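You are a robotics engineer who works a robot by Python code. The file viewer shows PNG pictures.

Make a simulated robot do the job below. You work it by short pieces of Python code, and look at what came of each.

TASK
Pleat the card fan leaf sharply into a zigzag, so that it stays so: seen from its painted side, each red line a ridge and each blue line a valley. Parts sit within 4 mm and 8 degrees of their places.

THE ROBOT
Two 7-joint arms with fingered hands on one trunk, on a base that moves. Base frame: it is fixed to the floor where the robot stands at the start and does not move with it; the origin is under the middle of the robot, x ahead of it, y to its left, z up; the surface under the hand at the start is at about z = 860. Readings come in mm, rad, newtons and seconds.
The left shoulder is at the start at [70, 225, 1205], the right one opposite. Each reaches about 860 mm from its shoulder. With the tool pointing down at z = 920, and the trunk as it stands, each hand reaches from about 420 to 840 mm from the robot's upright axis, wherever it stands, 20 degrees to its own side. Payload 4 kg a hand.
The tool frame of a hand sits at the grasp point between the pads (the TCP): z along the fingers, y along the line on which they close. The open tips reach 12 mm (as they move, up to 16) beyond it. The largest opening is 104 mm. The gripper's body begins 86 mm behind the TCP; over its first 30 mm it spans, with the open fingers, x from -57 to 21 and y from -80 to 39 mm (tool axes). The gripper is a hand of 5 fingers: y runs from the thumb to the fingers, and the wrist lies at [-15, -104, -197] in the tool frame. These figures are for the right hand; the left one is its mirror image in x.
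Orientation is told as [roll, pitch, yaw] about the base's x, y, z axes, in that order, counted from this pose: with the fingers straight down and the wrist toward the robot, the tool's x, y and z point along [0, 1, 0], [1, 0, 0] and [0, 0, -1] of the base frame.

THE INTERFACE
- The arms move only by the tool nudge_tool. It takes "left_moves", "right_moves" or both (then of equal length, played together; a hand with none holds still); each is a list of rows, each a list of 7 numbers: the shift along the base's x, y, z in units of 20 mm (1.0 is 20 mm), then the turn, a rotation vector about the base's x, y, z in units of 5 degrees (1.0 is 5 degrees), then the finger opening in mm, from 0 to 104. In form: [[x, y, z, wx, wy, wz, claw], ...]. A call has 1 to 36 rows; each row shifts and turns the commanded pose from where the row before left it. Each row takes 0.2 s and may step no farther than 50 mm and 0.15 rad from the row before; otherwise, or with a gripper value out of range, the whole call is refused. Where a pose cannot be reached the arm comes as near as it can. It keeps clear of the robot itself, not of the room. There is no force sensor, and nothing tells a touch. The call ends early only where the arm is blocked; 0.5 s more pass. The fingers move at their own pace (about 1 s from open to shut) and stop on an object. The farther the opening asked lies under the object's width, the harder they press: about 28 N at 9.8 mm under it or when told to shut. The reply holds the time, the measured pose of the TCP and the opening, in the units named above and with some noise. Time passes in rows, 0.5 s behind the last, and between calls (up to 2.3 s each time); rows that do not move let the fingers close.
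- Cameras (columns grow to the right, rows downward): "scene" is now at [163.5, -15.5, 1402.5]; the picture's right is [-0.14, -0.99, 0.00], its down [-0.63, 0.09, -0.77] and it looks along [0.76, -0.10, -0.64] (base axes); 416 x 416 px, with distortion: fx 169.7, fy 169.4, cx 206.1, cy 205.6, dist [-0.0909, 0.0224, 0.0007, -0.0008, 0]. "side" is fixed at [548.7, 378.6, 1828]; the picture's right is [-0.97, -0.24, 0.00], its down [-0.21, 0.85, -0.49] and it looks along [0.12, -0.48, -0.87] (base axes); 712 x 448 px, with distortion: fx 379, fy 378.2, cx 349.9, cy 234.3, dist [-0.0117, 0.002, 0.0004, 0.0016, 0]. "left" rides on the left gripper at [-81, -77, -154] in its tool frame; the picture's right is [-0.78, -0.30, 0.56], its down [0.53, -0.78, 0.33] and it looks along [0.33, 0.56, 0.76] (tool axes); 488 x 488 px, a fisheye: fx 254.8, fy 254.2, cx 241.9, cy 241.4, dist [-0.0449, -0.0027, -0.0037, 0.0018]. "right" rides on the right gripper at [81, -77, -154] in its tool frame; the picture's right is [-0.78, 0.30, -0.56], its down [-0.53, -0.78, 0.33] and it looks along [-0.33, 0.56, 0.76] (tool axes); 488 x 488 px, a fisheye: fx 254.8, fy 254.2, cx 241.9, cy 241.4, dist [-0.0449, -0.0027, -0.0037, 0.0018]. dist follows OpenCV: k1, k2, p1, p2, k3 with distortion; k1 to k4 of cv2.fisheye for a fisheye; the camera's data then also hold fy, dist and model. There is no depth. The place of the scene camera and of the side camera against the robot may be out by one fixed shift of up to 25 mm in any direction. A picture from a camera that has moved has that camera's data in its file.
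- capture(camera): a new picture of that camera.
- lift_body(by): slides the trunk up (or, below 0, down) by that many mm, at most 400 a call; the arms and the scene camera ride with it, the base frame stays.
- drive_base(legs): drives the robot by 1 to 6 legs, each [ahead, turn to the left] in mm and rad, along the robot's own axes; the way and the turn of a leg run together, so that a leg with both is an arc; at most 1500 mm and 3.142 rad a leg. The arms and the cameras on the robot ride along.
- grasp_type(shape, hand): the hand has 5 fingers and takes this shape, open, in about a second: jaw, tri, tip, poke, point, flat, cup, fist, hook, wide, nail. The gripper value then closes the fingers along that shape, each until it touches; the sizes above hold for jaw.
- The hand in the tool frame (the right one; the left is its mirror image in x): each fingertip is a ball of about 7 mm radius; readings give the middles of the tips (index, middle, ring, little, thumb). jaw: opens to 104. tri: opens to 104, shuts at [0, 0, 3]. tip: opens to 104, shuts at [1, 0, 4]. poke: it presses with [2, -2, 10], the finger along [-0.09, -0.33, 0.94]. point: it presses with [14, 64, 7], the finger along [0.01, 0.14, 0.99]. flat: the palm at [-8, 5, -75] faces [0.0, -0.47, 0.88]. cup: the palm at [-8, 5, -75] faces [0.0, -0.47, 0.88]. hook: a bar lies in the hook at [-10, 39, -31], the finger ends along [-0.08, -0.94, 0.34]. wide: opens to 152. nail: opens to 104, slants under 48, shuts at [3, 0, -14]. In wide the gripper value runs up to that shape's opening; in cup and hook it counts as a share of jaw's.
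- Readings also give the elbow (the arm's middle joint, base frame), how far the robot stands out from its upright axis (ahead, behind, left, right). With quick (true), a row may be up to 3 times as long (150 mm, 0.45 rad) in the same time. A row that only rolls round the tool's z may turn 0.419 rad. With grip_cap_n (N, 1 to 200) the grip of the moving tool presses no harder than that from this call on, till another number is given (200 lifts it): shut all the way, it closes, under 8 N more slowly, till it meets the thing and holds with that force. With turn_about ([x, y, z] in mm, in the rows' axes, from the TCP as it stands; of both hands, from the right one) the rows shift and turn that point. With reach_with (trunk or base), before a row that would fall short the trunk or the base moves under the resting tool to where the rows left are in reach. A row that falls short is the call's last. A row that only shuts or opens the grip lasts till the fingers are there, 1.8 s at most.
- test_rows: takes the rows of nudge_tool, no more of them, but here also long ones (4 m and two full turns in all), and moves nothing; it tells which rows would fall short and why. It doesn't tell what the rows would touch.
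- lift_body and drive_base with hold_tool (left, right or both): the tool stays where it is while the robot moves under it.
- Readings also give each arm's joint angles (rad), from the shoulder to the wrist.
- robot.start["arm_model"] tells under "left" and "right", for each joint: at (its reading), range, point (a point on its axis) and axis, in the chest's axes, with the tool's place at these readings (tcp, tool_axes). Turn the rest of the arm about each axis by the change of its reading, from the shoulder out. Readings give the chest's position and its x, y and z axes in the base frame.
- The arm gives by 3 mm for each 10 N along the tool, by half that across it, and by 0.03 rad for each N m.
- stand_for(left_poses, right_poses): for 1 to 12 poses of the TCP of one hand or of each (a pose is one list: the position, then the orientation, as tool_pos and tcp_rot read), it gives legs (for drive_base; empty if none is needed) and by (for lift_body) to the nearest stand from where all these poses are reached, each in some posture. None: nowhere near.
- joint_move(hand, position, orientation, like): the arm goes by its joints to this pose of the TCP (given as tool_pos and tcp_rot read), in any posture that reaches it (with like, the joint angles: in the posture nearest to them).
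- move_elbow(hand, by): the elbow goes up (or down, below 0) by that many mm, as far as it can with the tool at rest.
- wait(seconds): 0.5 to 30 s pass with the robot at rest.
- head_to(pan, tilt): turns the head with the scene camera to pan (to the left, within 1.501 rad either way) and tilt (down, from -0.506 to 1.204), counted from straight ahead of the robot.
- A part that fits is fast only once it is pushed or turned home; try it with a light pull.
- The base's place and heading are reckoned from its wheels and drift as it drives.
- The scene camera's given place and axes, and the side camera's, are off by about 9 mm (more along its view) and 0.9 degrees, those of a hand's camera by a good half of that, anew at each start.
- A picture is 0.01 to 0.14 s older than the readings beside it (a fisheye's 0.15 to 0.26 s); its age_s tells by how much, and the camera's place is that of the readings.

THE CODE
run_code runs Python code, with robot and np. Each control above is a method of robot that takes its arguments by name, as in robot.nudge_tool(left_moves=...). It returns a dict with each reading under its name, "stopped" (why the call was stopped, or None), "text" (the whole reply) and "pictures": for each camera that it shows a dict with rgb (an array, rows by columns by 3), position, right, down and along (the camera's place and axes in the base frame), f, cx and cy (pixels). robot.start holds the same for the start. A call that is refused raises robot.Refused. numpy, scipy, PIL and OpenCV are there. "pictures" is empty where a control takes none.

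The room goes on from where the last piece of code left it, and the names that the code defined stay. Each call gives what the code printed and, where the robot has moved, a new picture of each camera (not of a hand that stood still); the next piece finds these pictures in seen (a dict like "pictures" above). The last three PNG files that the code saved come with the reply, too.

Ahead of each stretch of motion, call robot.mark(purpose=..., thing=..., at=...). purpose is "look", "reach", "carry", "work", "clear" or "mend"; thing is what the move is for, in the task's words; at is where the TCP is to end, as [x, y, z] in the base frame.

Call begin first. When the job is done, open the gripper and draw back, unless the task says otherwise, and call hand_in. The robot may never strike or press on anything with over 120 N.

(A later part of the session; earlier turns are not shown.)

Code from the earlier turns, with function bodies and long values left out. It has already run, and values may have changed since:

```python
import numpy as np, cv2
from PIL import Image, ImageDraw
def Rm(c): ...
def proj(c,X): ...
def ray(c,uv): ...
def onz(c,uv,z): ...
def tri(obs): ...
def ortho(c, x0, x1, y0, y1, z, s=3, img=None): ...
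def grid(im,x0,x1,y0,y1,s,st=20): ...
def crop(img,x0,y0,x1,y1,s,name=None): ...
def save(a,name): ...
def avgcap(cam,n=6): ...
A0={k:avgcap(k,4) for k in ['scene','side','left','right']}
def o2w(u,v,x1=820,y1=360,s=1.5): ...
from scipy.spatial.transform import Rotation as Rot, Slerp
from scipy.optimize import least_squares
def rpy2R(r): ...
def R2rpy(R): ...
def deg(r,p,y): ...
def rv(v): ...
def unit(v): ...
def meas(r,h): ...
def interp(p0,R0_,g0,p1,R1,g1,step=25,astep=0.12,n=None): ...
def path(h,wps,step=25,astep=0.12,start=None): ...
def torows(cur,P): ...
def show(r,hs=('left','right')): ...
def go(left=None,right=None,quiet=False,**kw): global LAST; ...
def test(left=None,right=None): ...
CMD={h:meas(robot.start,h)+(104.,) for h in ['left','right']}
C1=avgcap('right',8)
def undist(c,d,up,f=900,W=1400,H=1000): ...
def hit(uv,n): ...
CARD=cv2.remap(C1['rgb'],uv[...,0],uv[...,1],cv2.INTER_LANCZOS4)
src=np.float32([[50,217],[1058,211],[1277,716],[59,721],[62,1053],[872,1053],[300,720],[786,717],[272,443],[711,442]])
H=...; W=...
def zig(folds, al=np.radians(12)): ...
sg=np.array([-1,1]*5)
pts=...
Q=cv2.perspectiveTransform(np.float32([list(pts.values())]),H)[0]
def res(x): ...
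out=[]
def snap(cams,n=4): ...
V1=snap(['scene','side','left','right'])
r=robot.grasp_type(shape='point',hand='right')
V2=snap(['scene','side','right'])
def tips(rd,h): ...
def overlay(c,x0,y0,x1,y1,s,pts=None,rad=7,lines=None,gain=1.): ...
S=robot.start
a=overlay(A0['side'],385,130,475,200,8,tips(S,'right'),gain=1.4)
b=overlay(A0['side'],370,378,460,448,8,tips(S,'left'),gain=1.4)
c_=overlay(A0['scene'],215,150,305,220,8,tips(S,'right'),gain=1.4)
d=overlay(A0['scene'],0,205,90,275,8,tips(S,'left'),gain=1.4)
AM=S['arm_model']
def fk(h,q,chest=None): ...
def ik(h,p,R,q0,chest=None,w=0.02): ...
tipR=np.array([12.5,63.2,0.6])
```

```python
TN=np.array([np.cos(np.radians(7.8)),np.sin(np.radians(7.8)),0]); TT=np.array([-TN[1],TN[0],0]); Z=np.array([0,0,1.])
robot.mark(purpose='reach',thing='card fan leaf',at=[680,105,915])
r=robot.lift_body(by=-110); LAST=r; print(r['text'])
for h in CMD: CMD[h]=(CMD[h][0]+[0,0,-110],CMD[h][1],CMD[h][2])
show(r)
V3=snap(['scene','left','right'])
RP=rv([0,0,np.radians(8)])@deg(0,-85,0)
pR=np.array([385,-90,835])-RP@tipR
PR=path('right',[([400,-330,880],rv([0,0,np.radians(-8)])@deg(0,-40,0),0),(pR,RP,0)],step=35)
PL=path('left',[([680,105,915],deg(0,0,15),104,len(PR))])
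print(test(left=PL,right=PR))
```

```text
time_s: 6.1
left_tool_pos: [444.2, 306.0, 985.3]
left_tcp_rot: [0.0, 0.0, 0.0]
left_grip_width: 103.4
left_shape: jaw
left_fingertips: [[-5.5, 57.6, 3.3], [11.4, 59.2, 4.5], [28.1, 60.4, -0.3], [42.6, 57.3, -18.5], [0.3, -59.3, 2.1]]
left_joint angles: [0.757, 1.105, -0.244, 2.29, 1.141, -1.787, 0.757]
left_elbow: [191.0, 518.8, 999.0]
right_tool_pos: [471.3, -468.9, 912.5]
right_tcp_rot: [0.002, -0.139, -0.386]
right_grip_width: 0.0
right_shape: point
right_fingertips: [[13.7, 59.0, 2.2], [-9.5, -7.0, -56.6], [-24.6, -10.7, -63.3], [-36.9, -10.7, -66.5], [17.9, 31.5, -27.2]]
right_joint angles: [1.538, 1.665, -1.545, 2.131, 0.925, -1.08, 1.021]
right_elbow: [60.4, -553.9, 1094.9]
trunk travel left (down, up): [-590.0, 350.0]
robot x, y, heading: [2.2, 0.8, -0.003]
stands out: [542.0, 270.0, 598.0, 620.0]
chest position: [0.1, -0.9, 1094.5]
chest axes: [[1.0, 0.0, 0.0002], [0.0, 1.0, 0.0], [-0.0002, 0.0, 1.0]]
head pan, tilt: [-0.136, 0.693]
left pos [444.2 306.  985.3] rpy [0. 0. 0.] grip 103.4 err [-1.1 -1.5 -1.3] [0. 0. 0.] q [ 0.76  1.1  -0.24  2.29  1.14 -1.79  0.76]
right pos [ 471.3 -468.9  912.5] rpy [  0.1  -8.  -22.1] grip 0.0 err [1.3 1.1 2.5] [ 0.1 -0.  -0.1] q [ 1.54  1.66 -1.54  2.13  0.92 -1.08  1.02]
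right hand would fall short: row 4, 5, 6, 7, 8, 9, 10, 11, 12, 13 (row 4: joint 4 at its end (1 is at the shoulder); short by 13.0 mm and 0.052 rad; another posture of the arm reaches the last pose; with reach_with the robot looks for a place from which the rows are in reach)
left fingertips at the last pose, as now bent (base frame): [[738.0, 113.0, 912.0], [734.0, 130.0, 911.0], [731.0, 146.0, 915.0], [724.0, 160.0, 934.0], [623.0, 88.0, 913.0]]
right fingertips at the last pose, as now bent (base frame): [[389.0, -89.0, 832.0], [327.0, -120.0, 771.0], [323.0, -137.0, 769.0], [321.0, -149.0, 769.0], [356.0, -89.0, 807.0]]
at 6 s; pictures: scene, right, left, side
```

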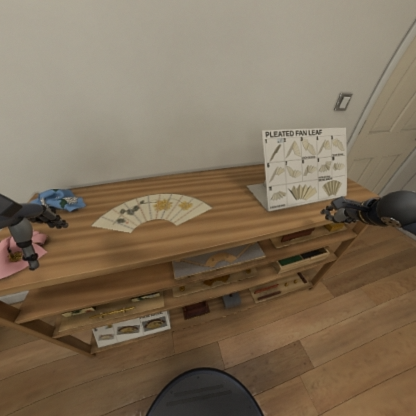

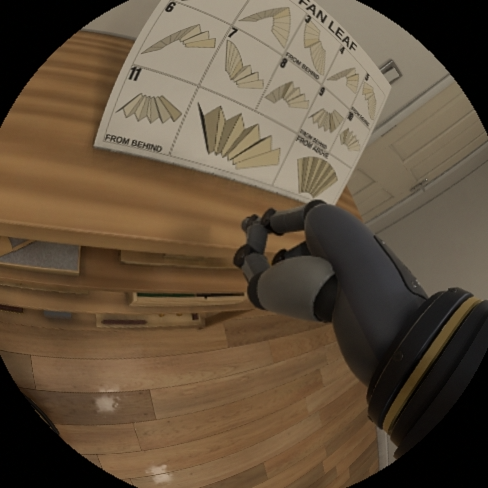

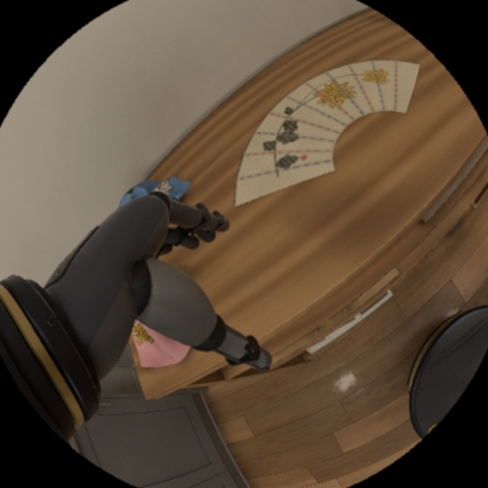

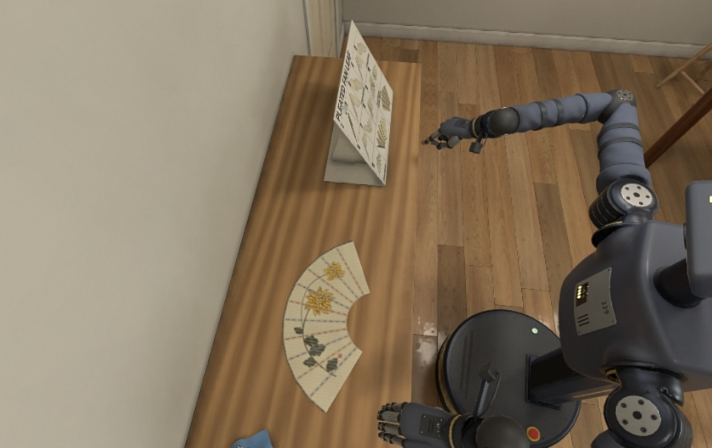

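```python
tipR=np.array([13.7,59,2.2]); pR=np.array([385,-90,835])-RP@tipR
PR=path('right',[([425,-400,815],rv([0,0,np.radians(-12)])@deg(0,-30,0),0),([400,-250,770],rv([0,0,np.radians(0)])@deg(0,-62,0),0),(pR,RP,0)],step=35)
PL=path('left',[([680,105,915],deg(0,0,15),104,len(PR))])
def edge_d(X): return (np.asarray(X)-np.array([465,0,0]))@TN   # >0 over the table
print([round(float(edge_d(p+R@tipR))) for p,R,g in PR])
t=test(left=PL,right=PR); print(t)
if t.startswith('every'):
    r=go(left=PL,right=PR); V4=snap(['scene','side','left','right'])
```

```text
[-10, -19, -29, -40, -44, -49, -54, -61, -67, -72, -76, -81, -86, -91]
every row is in reach
left fingertips at the last pose, as now bent (base frame): [[738.0, 113.0, 912.0], [734.0, 130.0, 911.0], [731.0, 146.0, 915.0], [724.0, 160.0, 934.0], [623.0, 88.0, 913.0]]
right fingertips at the last pose, as now bent (base frame): [[388.0, -90.0, 836.0], [326.0, -121.0, 776.0], [322.0, -137.0, 773.0], [320.0, -150.0, 773.0], [355.0, -89.0, 811.0]]
left pos [681.3 104.4 914.8] rpy [ 0.   0.2 14.8] grip 103.4 err [ 1.3 -0.6 -0.2] [-0.1  0.2 -0.2] q [ 1.22  0.27 -0.92  1.35  0.51 -1.66  0.97]
right pos [ 381.2 -103.3  777.5] rpy [ -0.2 -85.4   8.1] grip 0.0 err [1.6 1.3 1.1] [ 0.  -0.4 -0.1] q [ 0.46  0.66 -1.82  1.81 -1.78 -1.74  2.02]
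at 9 s; pictures: scene, right, left, side
```

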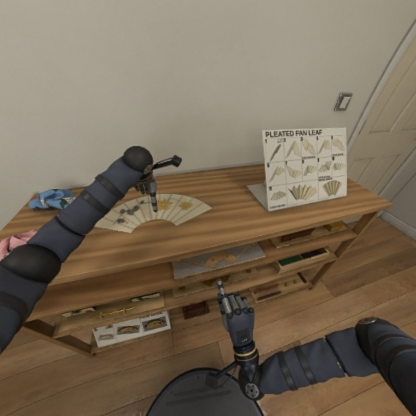

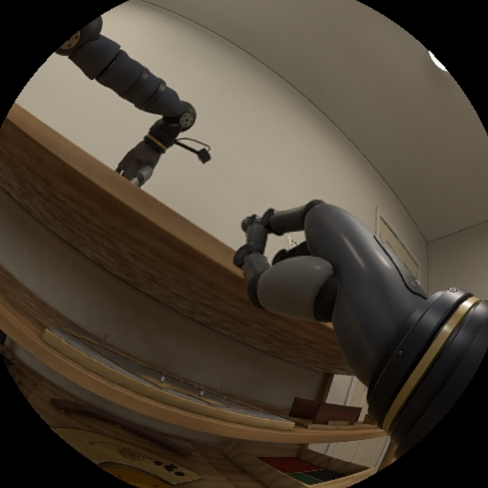

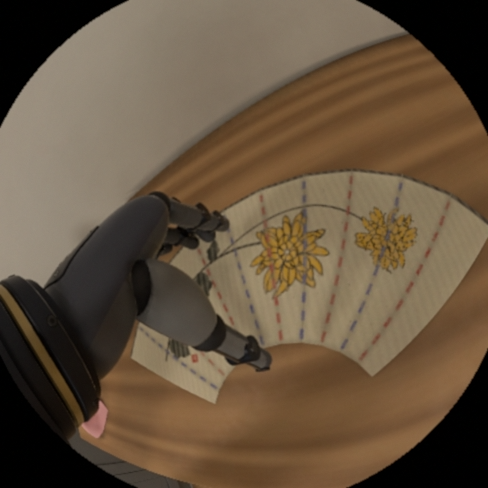

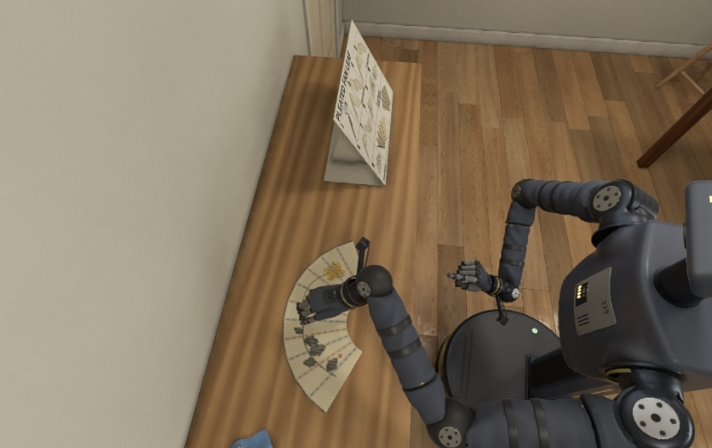

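```python
for k in A0: A0[k]['name']=k
C1['name']='right'
CAL={k:np.zeros(6) for k in ['scene','side','left','right']}
def cal(c,x=None):
    x=CAL[c['name']] if x is None else x
    d=dict(c); M=Rm(c); U,_,Vt=np.linalg.svd(M); M=U@Vt
    d['position']=c['position']+x[:3]@M; M2=rv(np.radians(x[3:]))@M
    d['right'],d['down'],d['along']=M2; return d
def feat(im):
    g=im.astype(np.float32); g=g[...,0]*.3+g[...,1]*.4+g[...,2]*.3
    g=np.log(g+10); return cv2.GaussianBlur(g,(0,0),1.5)-cv2.GaussianBlur(g,(0,0),8)
views=[A0['side'],A0['scene'],A0['left'],A0['right'],V3['scene'],V3['left'],V4['left']]
def matchall(zt,sr):
    X0,X1,Y0,Y1,s=520,840,-180,400,2
    O=[feat(ortho(cal(c),X0,X1,Y0,Y1,zt,s)) for c in views]
    pts=cv2.goodFeaturesToTrack(O[0],70,0.05,30,blockSize=15).reshape(-1,2).astype(int)
    obs=[]; P0=[]; hw=36
    for j,(u,v) in enumerate(pts):
        if min(u,v)<hw+sr or u+hw+sr>=O[0].shape[1] or v+hw+sr>=O[0].shape[0]: continue
        T=O[0][v-hw:v+hw+1,u-hw:u+hw+1]; o=[]
        for i,c in enumerate(views):
            M=cv2.matchTemplate(O[i][v-hw-sr:v+hw+sr+1,u-hw-sr:u+hw+sr+1],T,cv2.TM_CCOEFF_NORMED)
            b,a=np.unravel_index(M.argmax(),M.shape)
            if M[b,a]<0.75 or min(a,b)==0 or max(a,b)==2*sr: continue
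            da=.5*(M[b,a-1]-M[b,a+1])/(M[b,a-1]-2*M[b,a]+M[b,a+1]); db=.5*(M[b-1,a]-M[b+1,a])/(M[b-1,a]-2*M[b,a]+M[b+1,a])
            W=np.array([X1-(v+b+db-sr)/s,Y1-(u+a+da-sr)/s,zt]); o.append((i,len(P0),proj(cal(c),W)))
        if len(o)>=3: obs+=o; P0.append([X1-v/s,Y1-u/s])
    return obs,np.array(P0)
tl,tr=tips(S,'left'),tips(S,'right')
def cp(u,v,x0,y0,s): return np.array([x0+(u+.5)/s-.5,y0+(v+.5)/s-.5])
KN=[(A0['left'],tl[0],cp(360,200,150,185,5),1),(A0['left'],tl[1],cp(293,252,150,185,5),1),(A0['left'],tl[2],cp(210,288,150,185,5),1),(A0['left'],tl[4],cp(560,868,150,185,5),1.5),
(A0['right'],tr[0],cp(300,224,195,185,5),1),(A0['right'],tr[1],cp(367,276,195,185,5),1),(A0['right'],tr[2],cp(450,314,195,185,5),1),(A0['right'],tr[4],cp(101,890,195,185,5),1.5),
(A0['side'],tr[4],cp(580,440,385,130,8),1),(A0['side'],tr[0],cp(140,380,385,130,8),1),(A0['side'],tl[3],cp(130,450,370,378,8),1.5),(A0['scene'],tr[4],cp(272,476,215,150,8),1),(A0['scene'],tl[4],cp(270,490,0,205,8),1.5)]
names=list(CAL); SIG={'scene':[15,15,15,.6,.6,.6],'side':[15,15,15,.6,.6,.6],'left':[3,3,4,.35,.35,.35],'right':[3,3,4,.35,.35,.35]}
def BA(obs,P0,zt):
    def f(x):
        C={k:x[6*i:6*i+6] for i,k in enumerate(names)}; P=np.c_[x[25:].reshape(-1,2),np.full(len(P0),x[24])]; out=[]
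        for i,c in enumerate(views):
            o=[q for q in obs if q[0]==i]
            if o: out.append(((proj(cal(c,C[c['name']]),P[[q[1] for q in o]])-np.array([q[2] for q in o]))/.6).ravel())
        for c,X,uv,sg_ in KN: out.append((proj(cal(c,C[c['name']]),X)-uv)/sg_)
        for k in names: out.append(C[k]/SIG[k])
        return np.concatenate(out)
    o=least_squares(f,np.r_[np.concatenate([CAL[k] for k in names]),zt,P0.ravel()],loss='soft_l1',x_scale='jac')
    for i,k in enumerate(names): CAL[k]=o.x[6*i:6*i+6]
    cov=np.linalg.inv(o.jac.T@o.jac); print('rms',np.sqrt(np.mean(o.fun**2)),'zt',o.x[24],np.sqrt(cov[24,24]),[sum(q[0]==i for q in obs) for i in range(len(views))]); print(np.round(o.fun[-24-2*len(KN):-24],1)); return o.x[24]
zt=860
for sr in [50,12,8]:
    obs,P0=matchall(zt,sr); zt=BA(obs,P0,zt)
print({k:np.round(v,2) for k,v in CAL.items()})
ims=[grid(ortho(cal(c),440,820,-160,360,zt,1.5),440,820,-160,360,1.5,st=40) for c in [A0['side'],V3['scene'],V3['left'],V4['left']]]
save(np.vstack([np.hstack(ims[:2]),np.hstack(ims[2:])]),'a.png')
```

```text
rms 0.4950582125527446 zt 863.4080647695248 0.7966641745527503 [69, 35, 69, 69, 33, 69, 42]
[ 0.2  0.6  0.  -0.2 -0.1 -0.3 -1.2  0.2 -0.1  1.   0.  -0.7  0.   0.2  1.9  0.1 -1.2  0.1  0.7  0.4  1.3 -0.2  0.8  0.8  0.8  1. ]
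rms 0.49401163565696876 zt 863.4080785050551 0.7963076334887917 [69, 34, 69, 69, 35, 69, 42]
[ 0.2  0.5  0.  -0.2 -0.1 -0.3 -1.2  0.2 -0.1  1.   0.  -0.7  0.   0.2  1.9  0.2 -1.2  0.1  0.7  0.4  1.3 -0.2  0.8  0.8  0.7  0.9]
rms 0.47919712708992 zt 863.4847920749695 0.7952975311731332 [69, 35, 69, 69, 35, 65, 42]
[ 0.2  0.5  0.  -0.2 -0.1 -0.3 -1.3  0.1 -0.2  1.  -0.  -0.7 -0.   0.2  1.9  0.2 -1.2  0.   0.7  0.3  1.4 -0.2  0.7  0.8  0.7  1. ]
{'scene': array([ 4.41,  1.68,  5.62, -0.86, -0.17, -0.08]), 'side': array([ -6.09, -13.59,   5.76,   1.28,   0.24,  -0.51]), 'left': array([ 5.43,  2.5 , -1.18, -0.34,  0.19, -0.08]), 'right': array([ 1.06, -0.96, -4.16, -0.16,  0.32, -1.13])}
at 9 s; pictures: a.png
```

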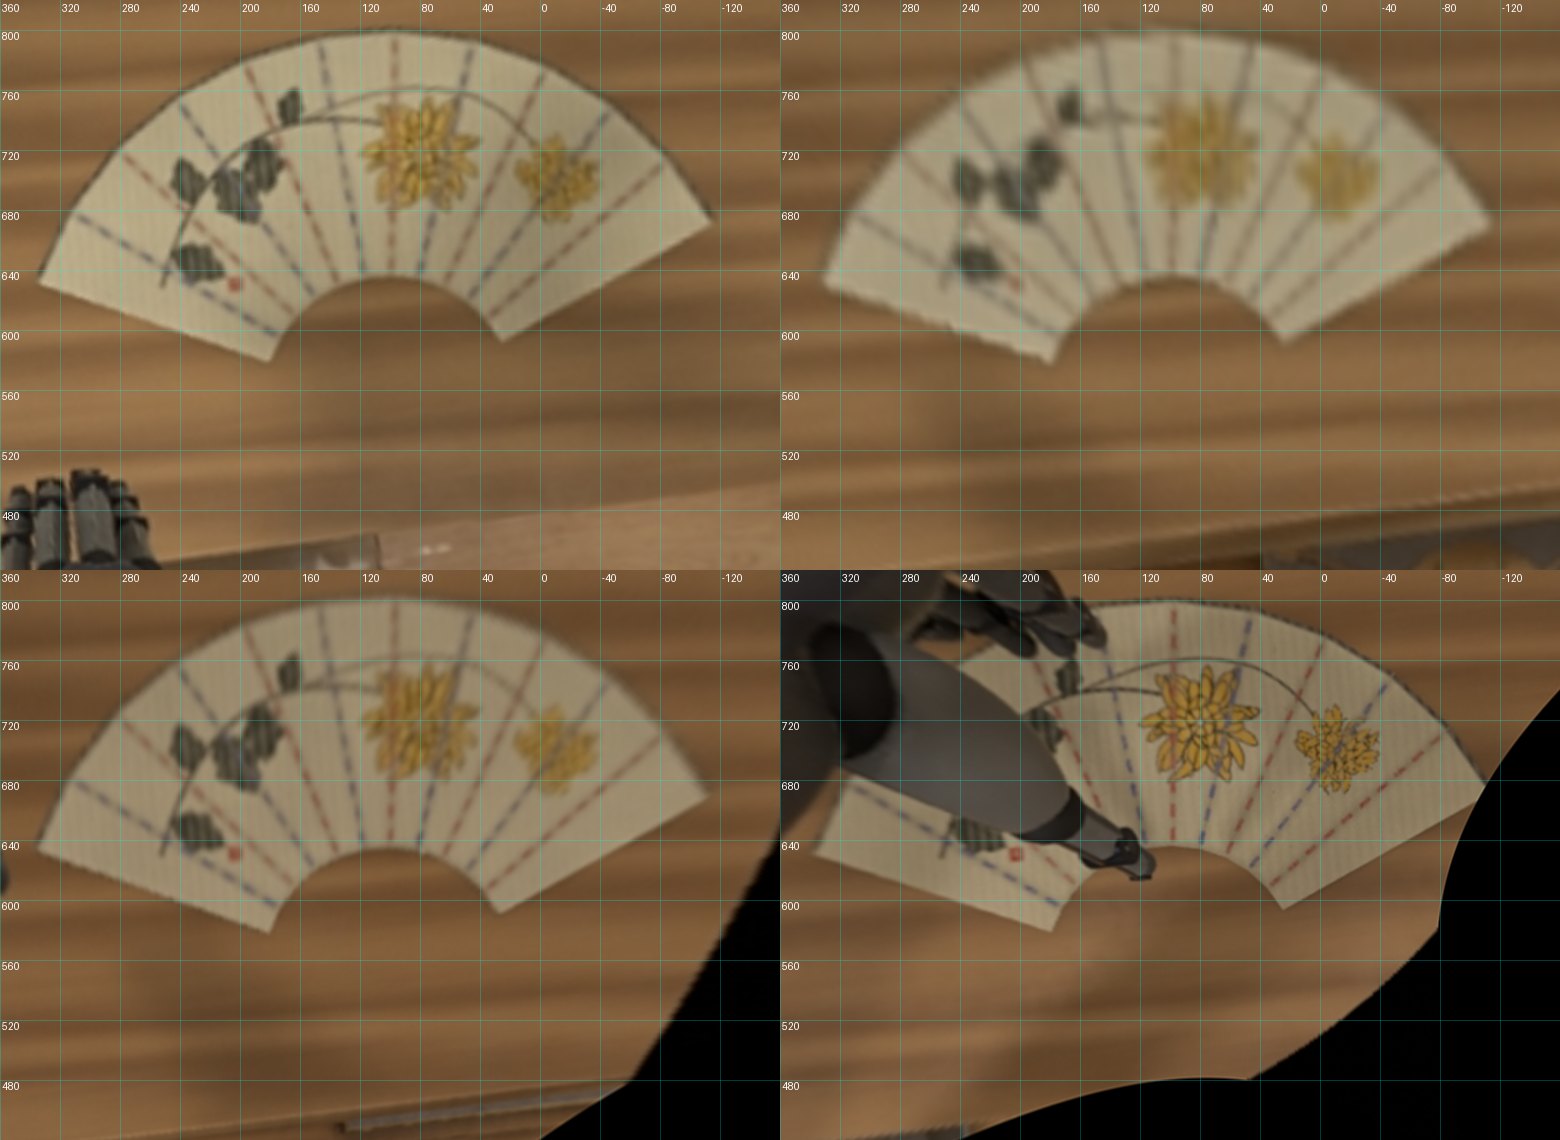

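```python
from scipy.ndimage import map_coordinates
def az(a): return np.array([np.cos(np.radians(a)),np.sin(np.radians(a)),0.])
def sample(c,X,img=None):
    uv=proj(c,X); im=c['rgb'].astype(float) if img is None else img
    if im.ndim==2: return map_coordinates(im,[uv[...,1],uv[...,0]],order=1,mode='nearest')
    return np.stack([map_coordinates(im[...,k],[uv[...,1],uv[...,0]],order=1,mode='nearest') for k in range(3)],-1)
def polar(c,ap,a0,a1,z,r0=70,r1=265,sa=10,sr=3):
    A=np.radians(np.arange(a0,a1,-1/sa)); Rr=np.arange(r1,r0,-1/sr)
    X=np.stack([ap[0]+Rr[:,None]*np.cos(A),ap[1]+Rr[:,None]*np.sin(A),np.full((len(Rr),len(A)),z)],-1)
    uv=proj(c,X).astype(np.float32); return cv2.remap(c['rgb'],uv[...,0],uv[...,1],cv2.INTER_CUBIC)
K=np.array([[631.5,335],[579,180],[593,26],[671,-114]])
def f(x): 
    return np.r_[x[:2]+x[3]*az(x[4]+5.5*x[5])[:2]-K[0],x[:2]+x[2]*az(x[4]+5.5*x[5])[:2]-K[1],x[:2]+x[2]*az(x[4]-5.5*x[5])[:2]-K[2],x[:2]+x[3]*az(x[4]-5.5*x[5])[:2]-K[3]]
o=least_squares(f,[550,100,85,248,5,12]); print(o.x,o.fun)
ap=o.x[:2]; a0=o.x[4]
ims=[]
for c in [A0['side'],V4['left']]:
    im=Image.fromarray(polar(cal(c),ap,a0+70,a0-70,zt)); D=ImageDraw.Draw(im)
    for k in range(12):
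        u=(70-5.5*o.x[5]+k*o.x[5])*10; D.line([(u,0),(u,40)],fill=(0,255,0)); D.line([(u,545),(u,585)],fill=(0,255,0))
    for rr in o.x[2:4]:
        for u in range(0,1400,60): D.line([(u,(265-rr)*3),(u+10,(265-rr)*3)],fill=(0,255,0))
    ims.append(np.array(im))
save(np.vstack(ims),'a.png')
ims=[grid(ortho(cal(c),420,520,-150,300,zt-1,3),420,520,-150,300,3,st=20) for c in [A0['side'],V3['scene'],V3['left'],A0['right']]]
save(np.vstack(ims)*1.4,'b.png')
```

```text
[551.77208884 100.78301591  84.57985617 246.53561228   5.10044275  12.01512907] [-0.21135628 -0.85690691  0.05211834  0.84269403 -0.20053555  0.82014333  0.35977349 -0.80593048]
at 9 s; pictures: a.png, b.png
```

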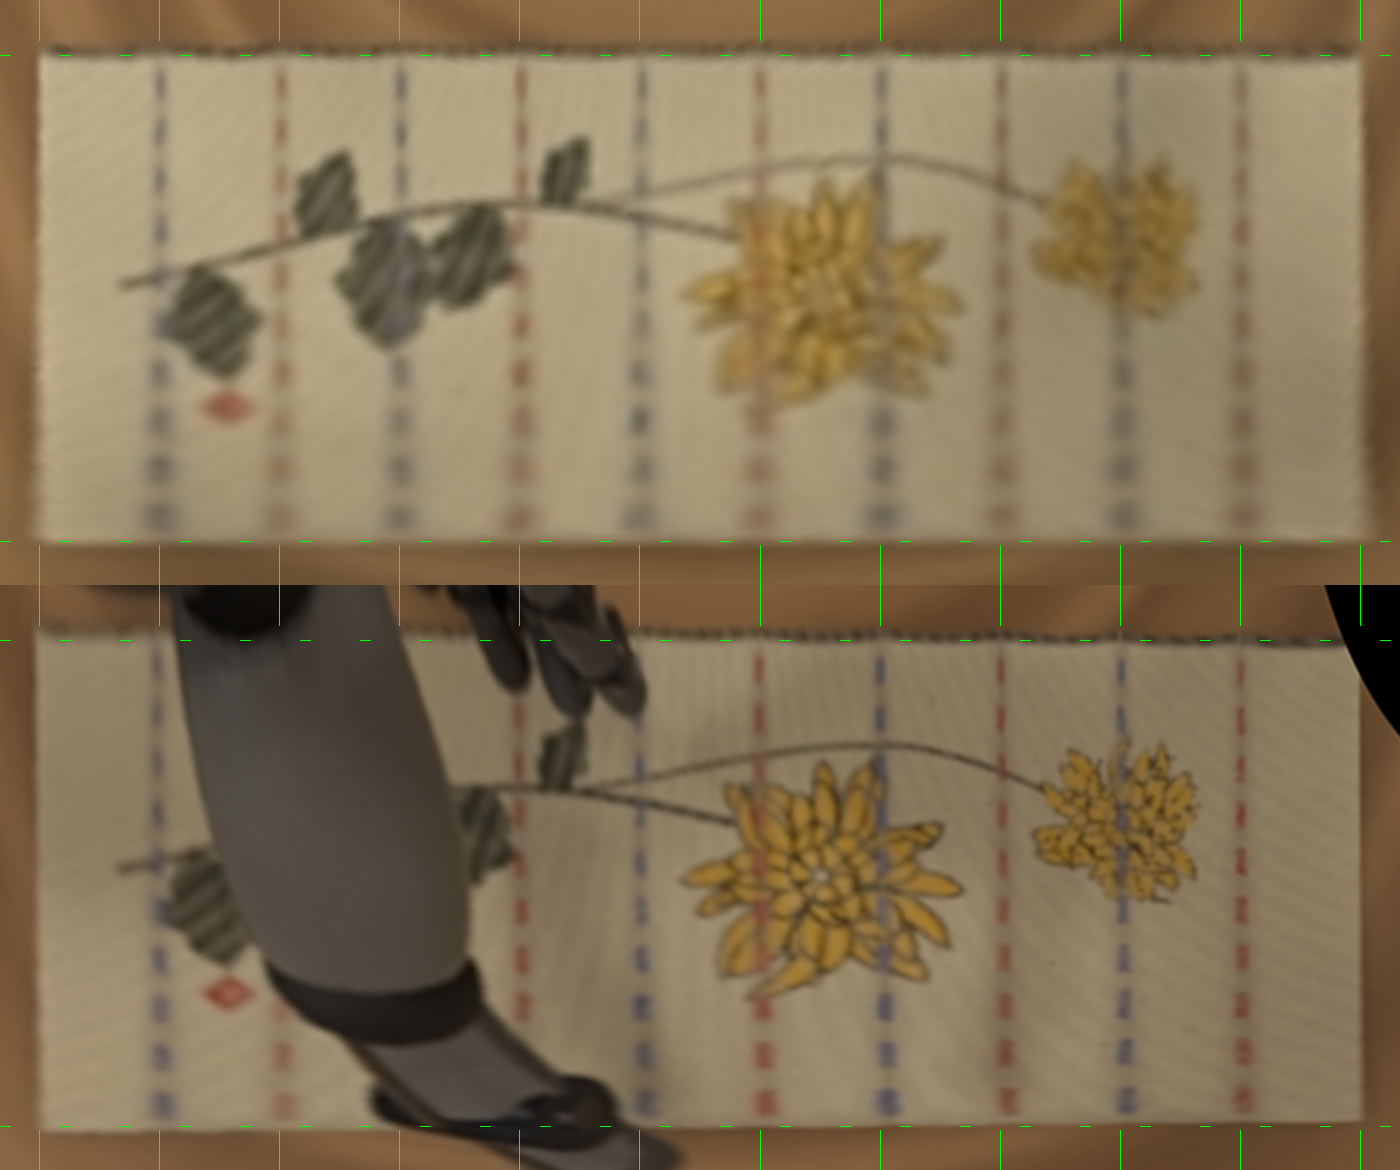

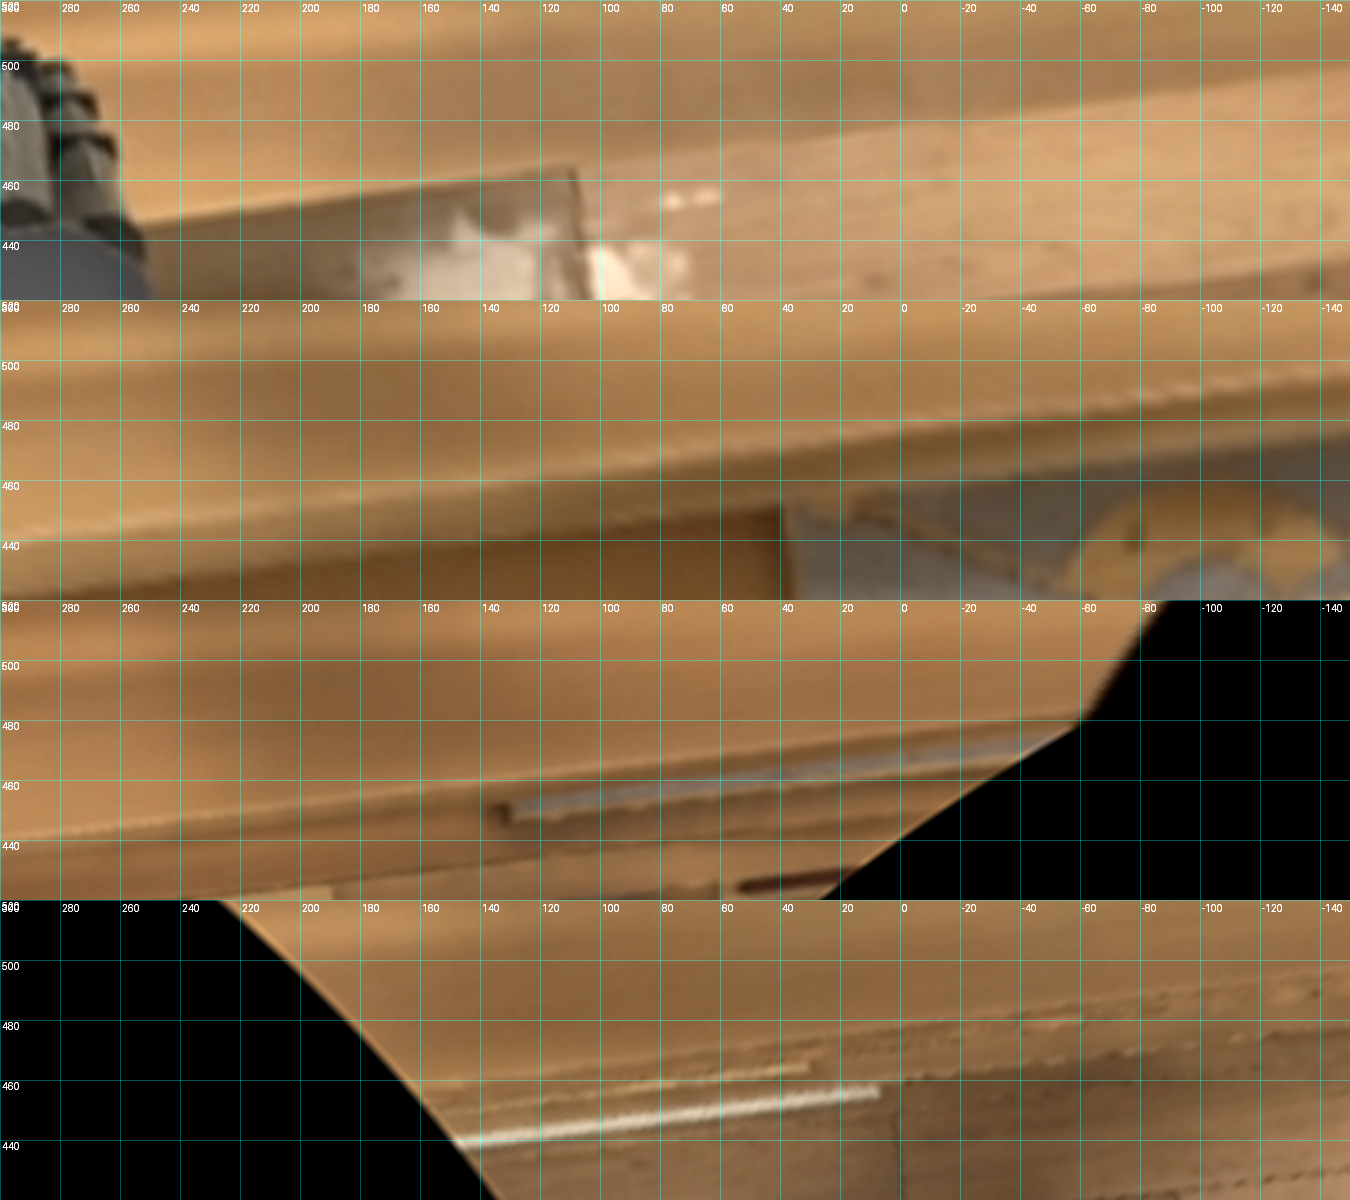

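```python
TN=az(7.1); TT=az(97.1); E0=np.array([476.5,0,0])
def edge_d(X): return (np.asarray(X)-E0)@TN
RI,RO=85.,250.; AL=np.radians(12); ZT=863.0
AP0=np.array([551.8,100.8,0]); AX0=5.1
# polar template of the painting
TEX=polar(cal(A0['side']),AP0,AX0+66,AX0-66,zt,r0=85,r1=250,sa=10,sr=3)
AP1=E0+TT*30+TN*222; print(AP1)
def dragpath(p0,yaw0,ap0,ap1,rot,n,g):
    out=[]; rel=p0-ap0; p1=ap1+rv([0,0,np.radians(rot)])@rel
    for t in np.arange(1,n+1)/n:
        u=t*t*(3-2*t)*.5+t*.5
        out.append((p0+(p1-p0)*u,deg(0,0,yaw0+rot*u),g))
    return out
for yaw0,a_,r_ in [(47,-48.4,186),(41,-48.4,186),(30,-24,170)]:
    p0=AP0+r_*az(a_)+Z*874
    P=path('left',[(p0+Z*14,deg(0,0,yaw0),60),(p0,None,None)])
    P+=dragpath(p0,yaw0,AP0,AP1,-124,22,60)
    print(yaw0,len(P),np.round(p0),np.round(P[-1][0]),test(left=P))
for tp in [E0+TT*30-TN*12+Z*845,E0+TT*50-TN*5+Z*905]:
    print(test(right=path('right',[(tp-RP@tipR,RP,0)])))
```

```text
[693.08964591  57.20948597   0.        ]
47 29 [675. -38. 874.] [509.  33. 874.] every row is in reach
left fingertips at the last pose, as now bent (base frame): [[516.0, -27.0, 871.0], [533.0, -24.0, 870.0], [549.0, -21.0, 874.0], [563.0, -15.0, 893.0], [495.0, 89.0, 872.0]]
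41 29 [675. -38. 874.] [509.  33. 874.] every row is in reach
left fingertips at the last pose, as now bent (base frame): [[510.0, -27.0, 871.0], [527.0, -26.0, 870.0], [544.0, -25.0, 874.0], [558.0, -20.0, 893.0], [501.0, 90.0, 872.0]]
30 27 [707.  32. 874.] [549. -33. 874.] every row is in reach
left fingertips at the last pose, as now bent (base frame): [[539.0, -92.0, 871.0], [556.0, -94.0, 870.0], [573.0, -96.0, 874.0], [588.0, -94.0, 893.0], [553.0, 25.0, 872.0]]
every row is in reach
right fingertips at the last pose, as now bent (base frame): [[463.0, 28.0, 846.0], [401.0, -2.0, 786.0], [397.0, -19.0, 783.0], [395.0, -32.0, 784.0], [431.0, 29.0, 821.0]]
every row is in reach
right fingertips at the last pose, as now bent (base frame): [[468.0, 49.0, 906.0], [406.0, 19.0, 846.0], [402.0, 2.0, 843.0], [400.0, -11.0, 844.0], [435.0, 50.0, 881.0]]
at 9 s; pictures: scene, side
```

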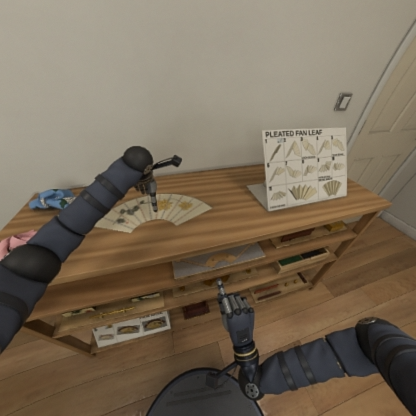

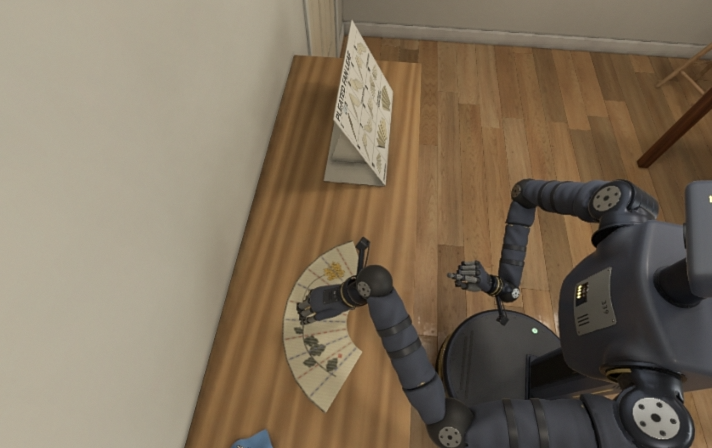

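```python
print('back edge',edge_d(onz(cal(A0['side']),[(236,262),(264,165),(200,395)],862)))
print('cloth',onz(cal(A0['side']),[(265,430),(272,447),(235,440)],865))
def dragpath(p0,yaw0,ap0,ap1,rot,n,g):
    out=[]; rel=p0-ap0; p1=ap1+rv([0,0,np.radians(rot)])@rel; d=p1-p0; ss=lambda t:(t*t*(3-2*t))*.5+t*.5
    for t in np.arange(1,n+1)/n:
        u=ss(t); ux=ss(min(1,t/.7)); uy=ss(max(0,(t-.25)/.75))
        out.append((p0+TN*(d@TN)*ux+TT*(d@TT)*uy,deg(0,0,yaw0+rot*u),g))
    return out
yaw0=45; p0=AP0+186*az(-48.0)+Z*874
OUT=np.array([AP0+RO*az(AX0+a) for a in np.linspace(-66,66,23)])
cen=AP0+143*az(AX0)
for p,R,g in dragpath(p0,yaw0,AP0,AP1,-124,24,60)[1::2]:
    M=R@deg(0,0,yaw0).T; O=(OUT-p0)@M.T+p; print(np.round(p[:2]),round(edge_d(O).max()),round(edge_d(O).min()),round(np.linalg.norm(O[:,:2]-[752,402],axis=1).min()),round(edge_d(M@(cen-p0)+p)))
robot.mark(purpose='reach',thing='card fan leaf',at=list(p0))
r=go(left=path('left',[(p0+Z*12,deg(0,0,yaw0),60)],step=22,astep=.08))
print(r['left_fingertips']); V5=snap(['left'])
def leaflines(ap,ax,z):
    return [[ap+RI*az(ax+66-12*k)+Z*z,ap+RO*az(ax+66-12*k)+Z*z] for k in range(12)]
T=tips(r,'left'); print(np.round(T,1)); print([(round(np.linalg.norm((t-AP0)[:2])),round(np.degrees(np.arctan2(*(t-AP0)[1::-1])),1)) for t in T])
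save(overlay(cal(V5['left']),60,100,420,420,4,T,lines=leaflines(AP0,AX0,ZT)),'a.png')
```

```text
back edge [496.72603777 491.68081104 497.13903548]
cloth [[755.82157664 402.35574152 865.        ]
 [729.45865812 430.88938413 865.        ]
 [815.09701326 437.26707767 865.        ]]
[664. -39.] 342 160 101 234
[646. -41.] 350 131 86 237
[626. -44.] 361 97 88 238
[602. -40.] 375 62 122 237
[578. -34.] 392 28 178 232
[554. -26.] 409 -2 242 222
[534. -17.] 420 -25 308 207
[518.  -6.] 417 -39 373 189
[512.   5.] 408 -40 434 176
[511.  16.] 392 -35 477 164
[510.  25.] 369 -29 460 150
[509.  31.] 347 -28 447 138
left pos [676.  -39.2 885.9] rpy [-0.1  0.  45.3] grip 58.6 err [-0.3 -1.8 -0.1] [-0.1 -0.1  0.3] q [ 1.41 -0.26 -1.2   0.69  0.5  -1.74  1.57]
[[-6.3, 36.5, 3.6], [11.3, 38.6, 3.6], [26.5, 38.8, 0.1], [43.3, 39.7, -11.5], [0.2, -36.3, 3.2]]
[[706.1 -17.7 882.3]
 [695.1  -3.8 882.3]
 [684.4   7.  885.7]
 [673.1  19.5 897.3]
 [650.3 -64.9 882.7]]
[(195, np.float64(-37.5)), (177, np.float64(-36.1)), (162, np.float64(-35.3)), (146, np.float64(-33.8)), (193, np.float64(-59.3))]
at 11 s; pictures: scene, left, side, a.png
```

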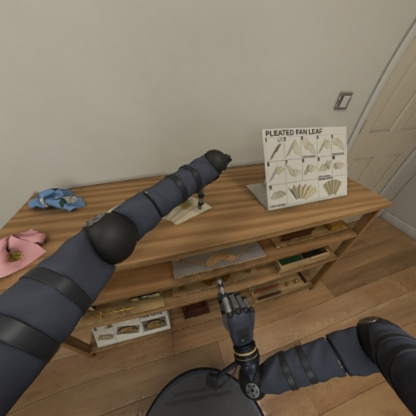

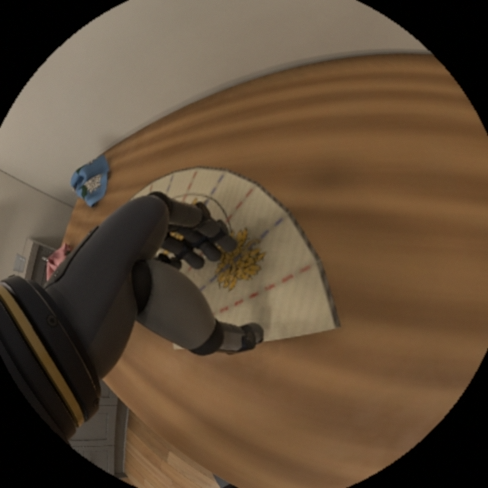

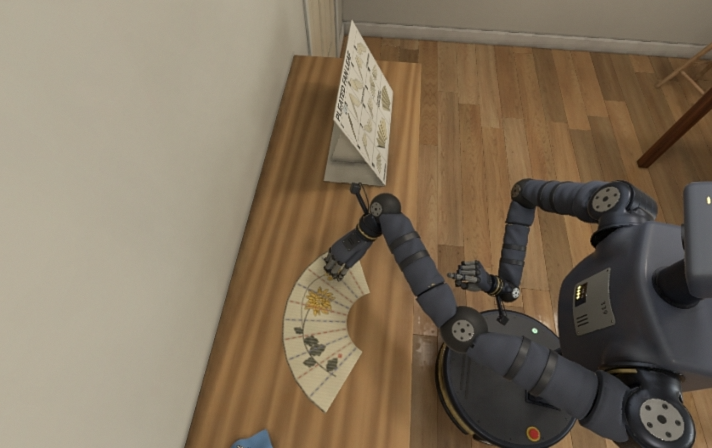

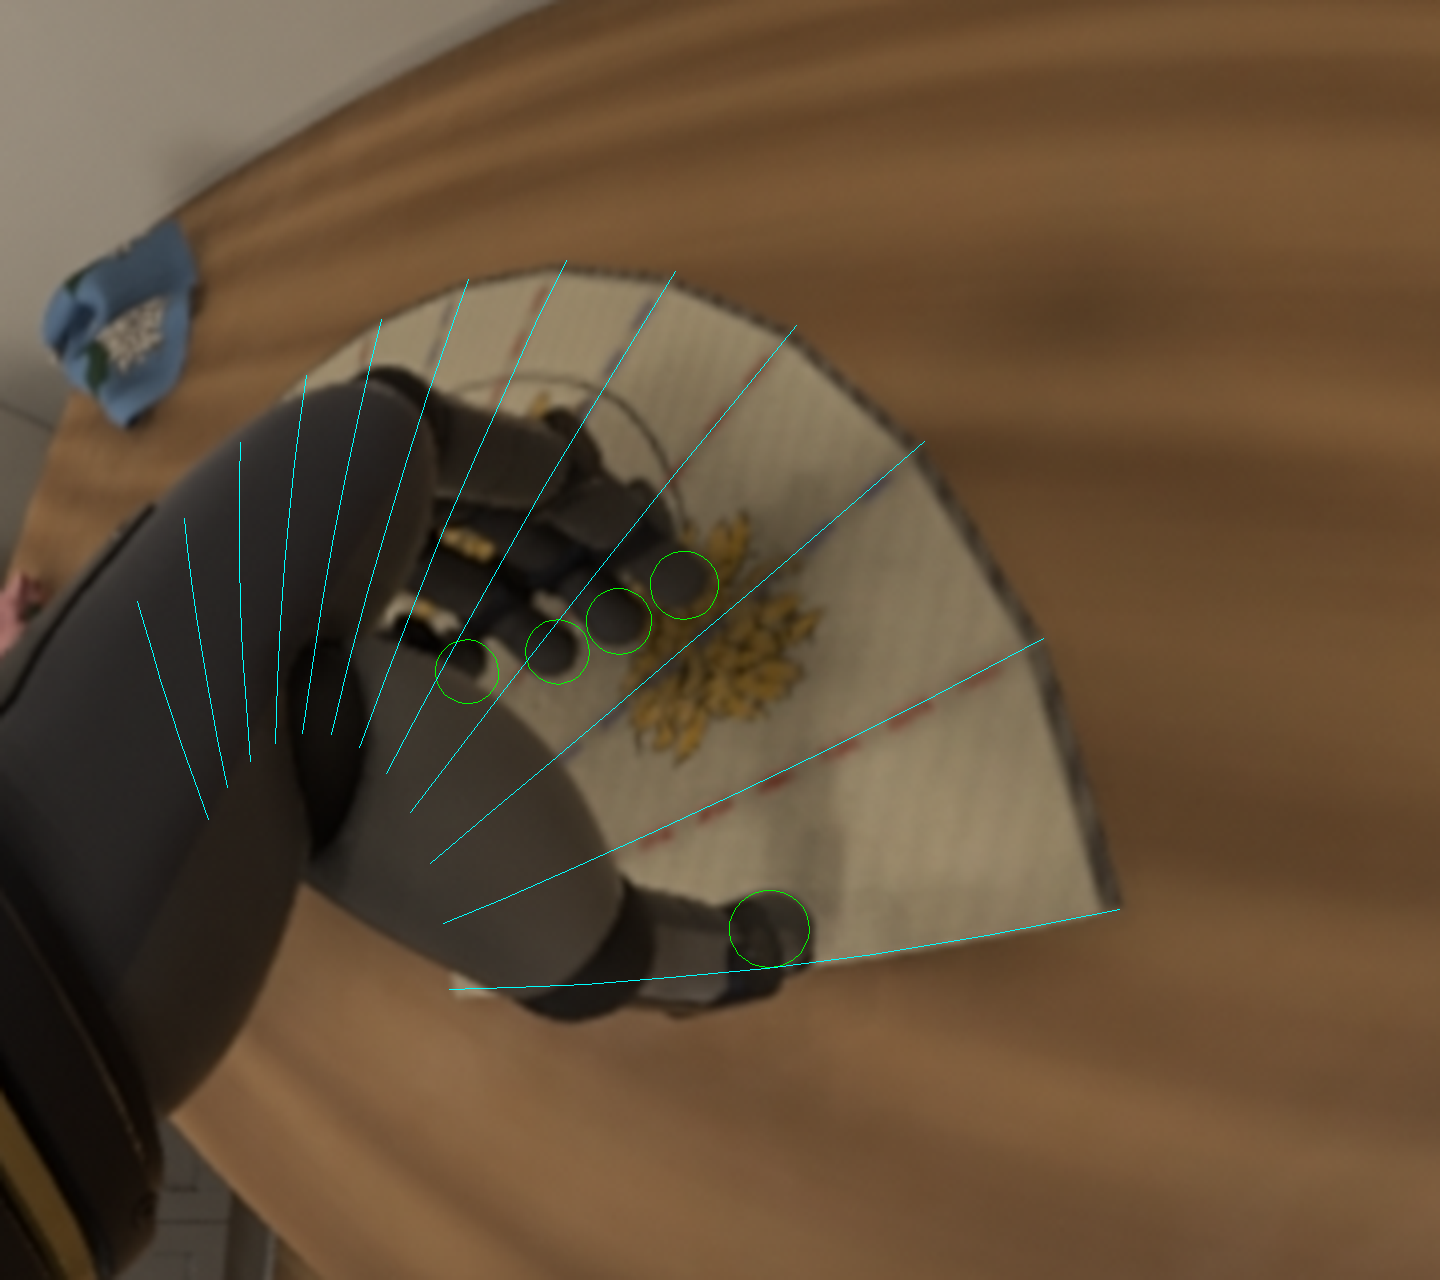

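```python
robot.mark(purpose='work',thing='card fan leaf: slide its wide edge over the table edge',at=[511,31,871])
p0=p0+2.5*az(45); p0[2]=871
r=go(left=path('left',[(p0+Z*4,None,None,2),(p0,None,None,2)]))
print(r['left_fingertips'],np.round(tips(r,'left'),1))
```

```text
left pos [678.1 -37.4 873.5] rpy [-0.2 -0.1 45.2] grip 59.0 err [ 0.1 -1.7  2.5] [-0.1 -0.2  0.2] q [ 1.43 -0.24 -1.33  0.68  0.62 -1.68  1.62]
[[-5.7, 36.7, 4.4], [11.0, 37.3, 4.3], [26.5, 38.8, 0.1], [43.3, 39.7, -11.5], [-0.3, -37.5, 3.0]] [[708.  -15.4 869.2]
 [696.6  -3.2 869.2]
 [686.6   8.8 873.4]
 [675.3  21.3 884.9]
 [651.9 -64.2 870.4]]
at 13 s; pictures: scene, left, side
```

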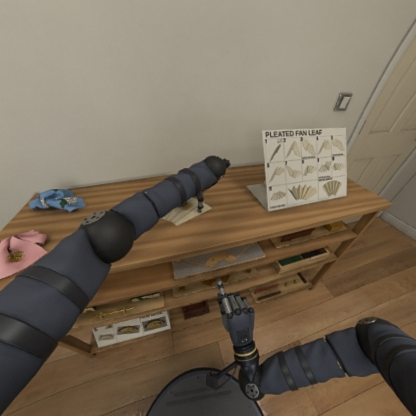

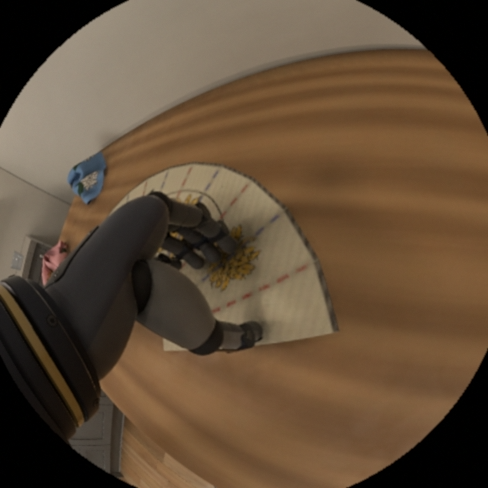

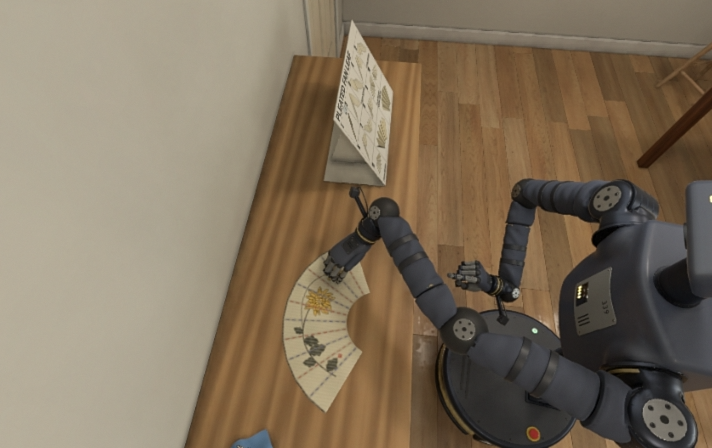

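```python
pm0,Rm0=meas(r,'left')
DP=dragpath(p0,yaw0,AP0,AP1,-124,26,60)
r=go(left=DP[:7])
def leaf_by_hand(r):
    p,R=meas(r,'left'); M=R@Rm0.T; ang=np.degrees(np.arctan2(M[1,0],M[0,0])); a=p+rv([0,0,np.radians(ang)])@(AP0-pm0); a[2]=0; return a,AX0+ang
a,ax=leaf_by_hand(r); V=snap(['left','side'],2)
save(overlay(cal(V['left']),60,100,420,420,3,tips(r,'left'),lines=leaflines(a,ax,ZT)),'a.png')
```

```text
left pos [623.1 -42.7 871.5] rpy [ 0.3 -0.5 17.4] grip 60.9 err [ 1.7 -1.2  0.5] [ 0.4 -0.4  0.2] q [ 1.49  0.07 -1.53  1.32  0.83 -1.57  1.54]
at 14 s; pictures: scene, left, side, a.png
```

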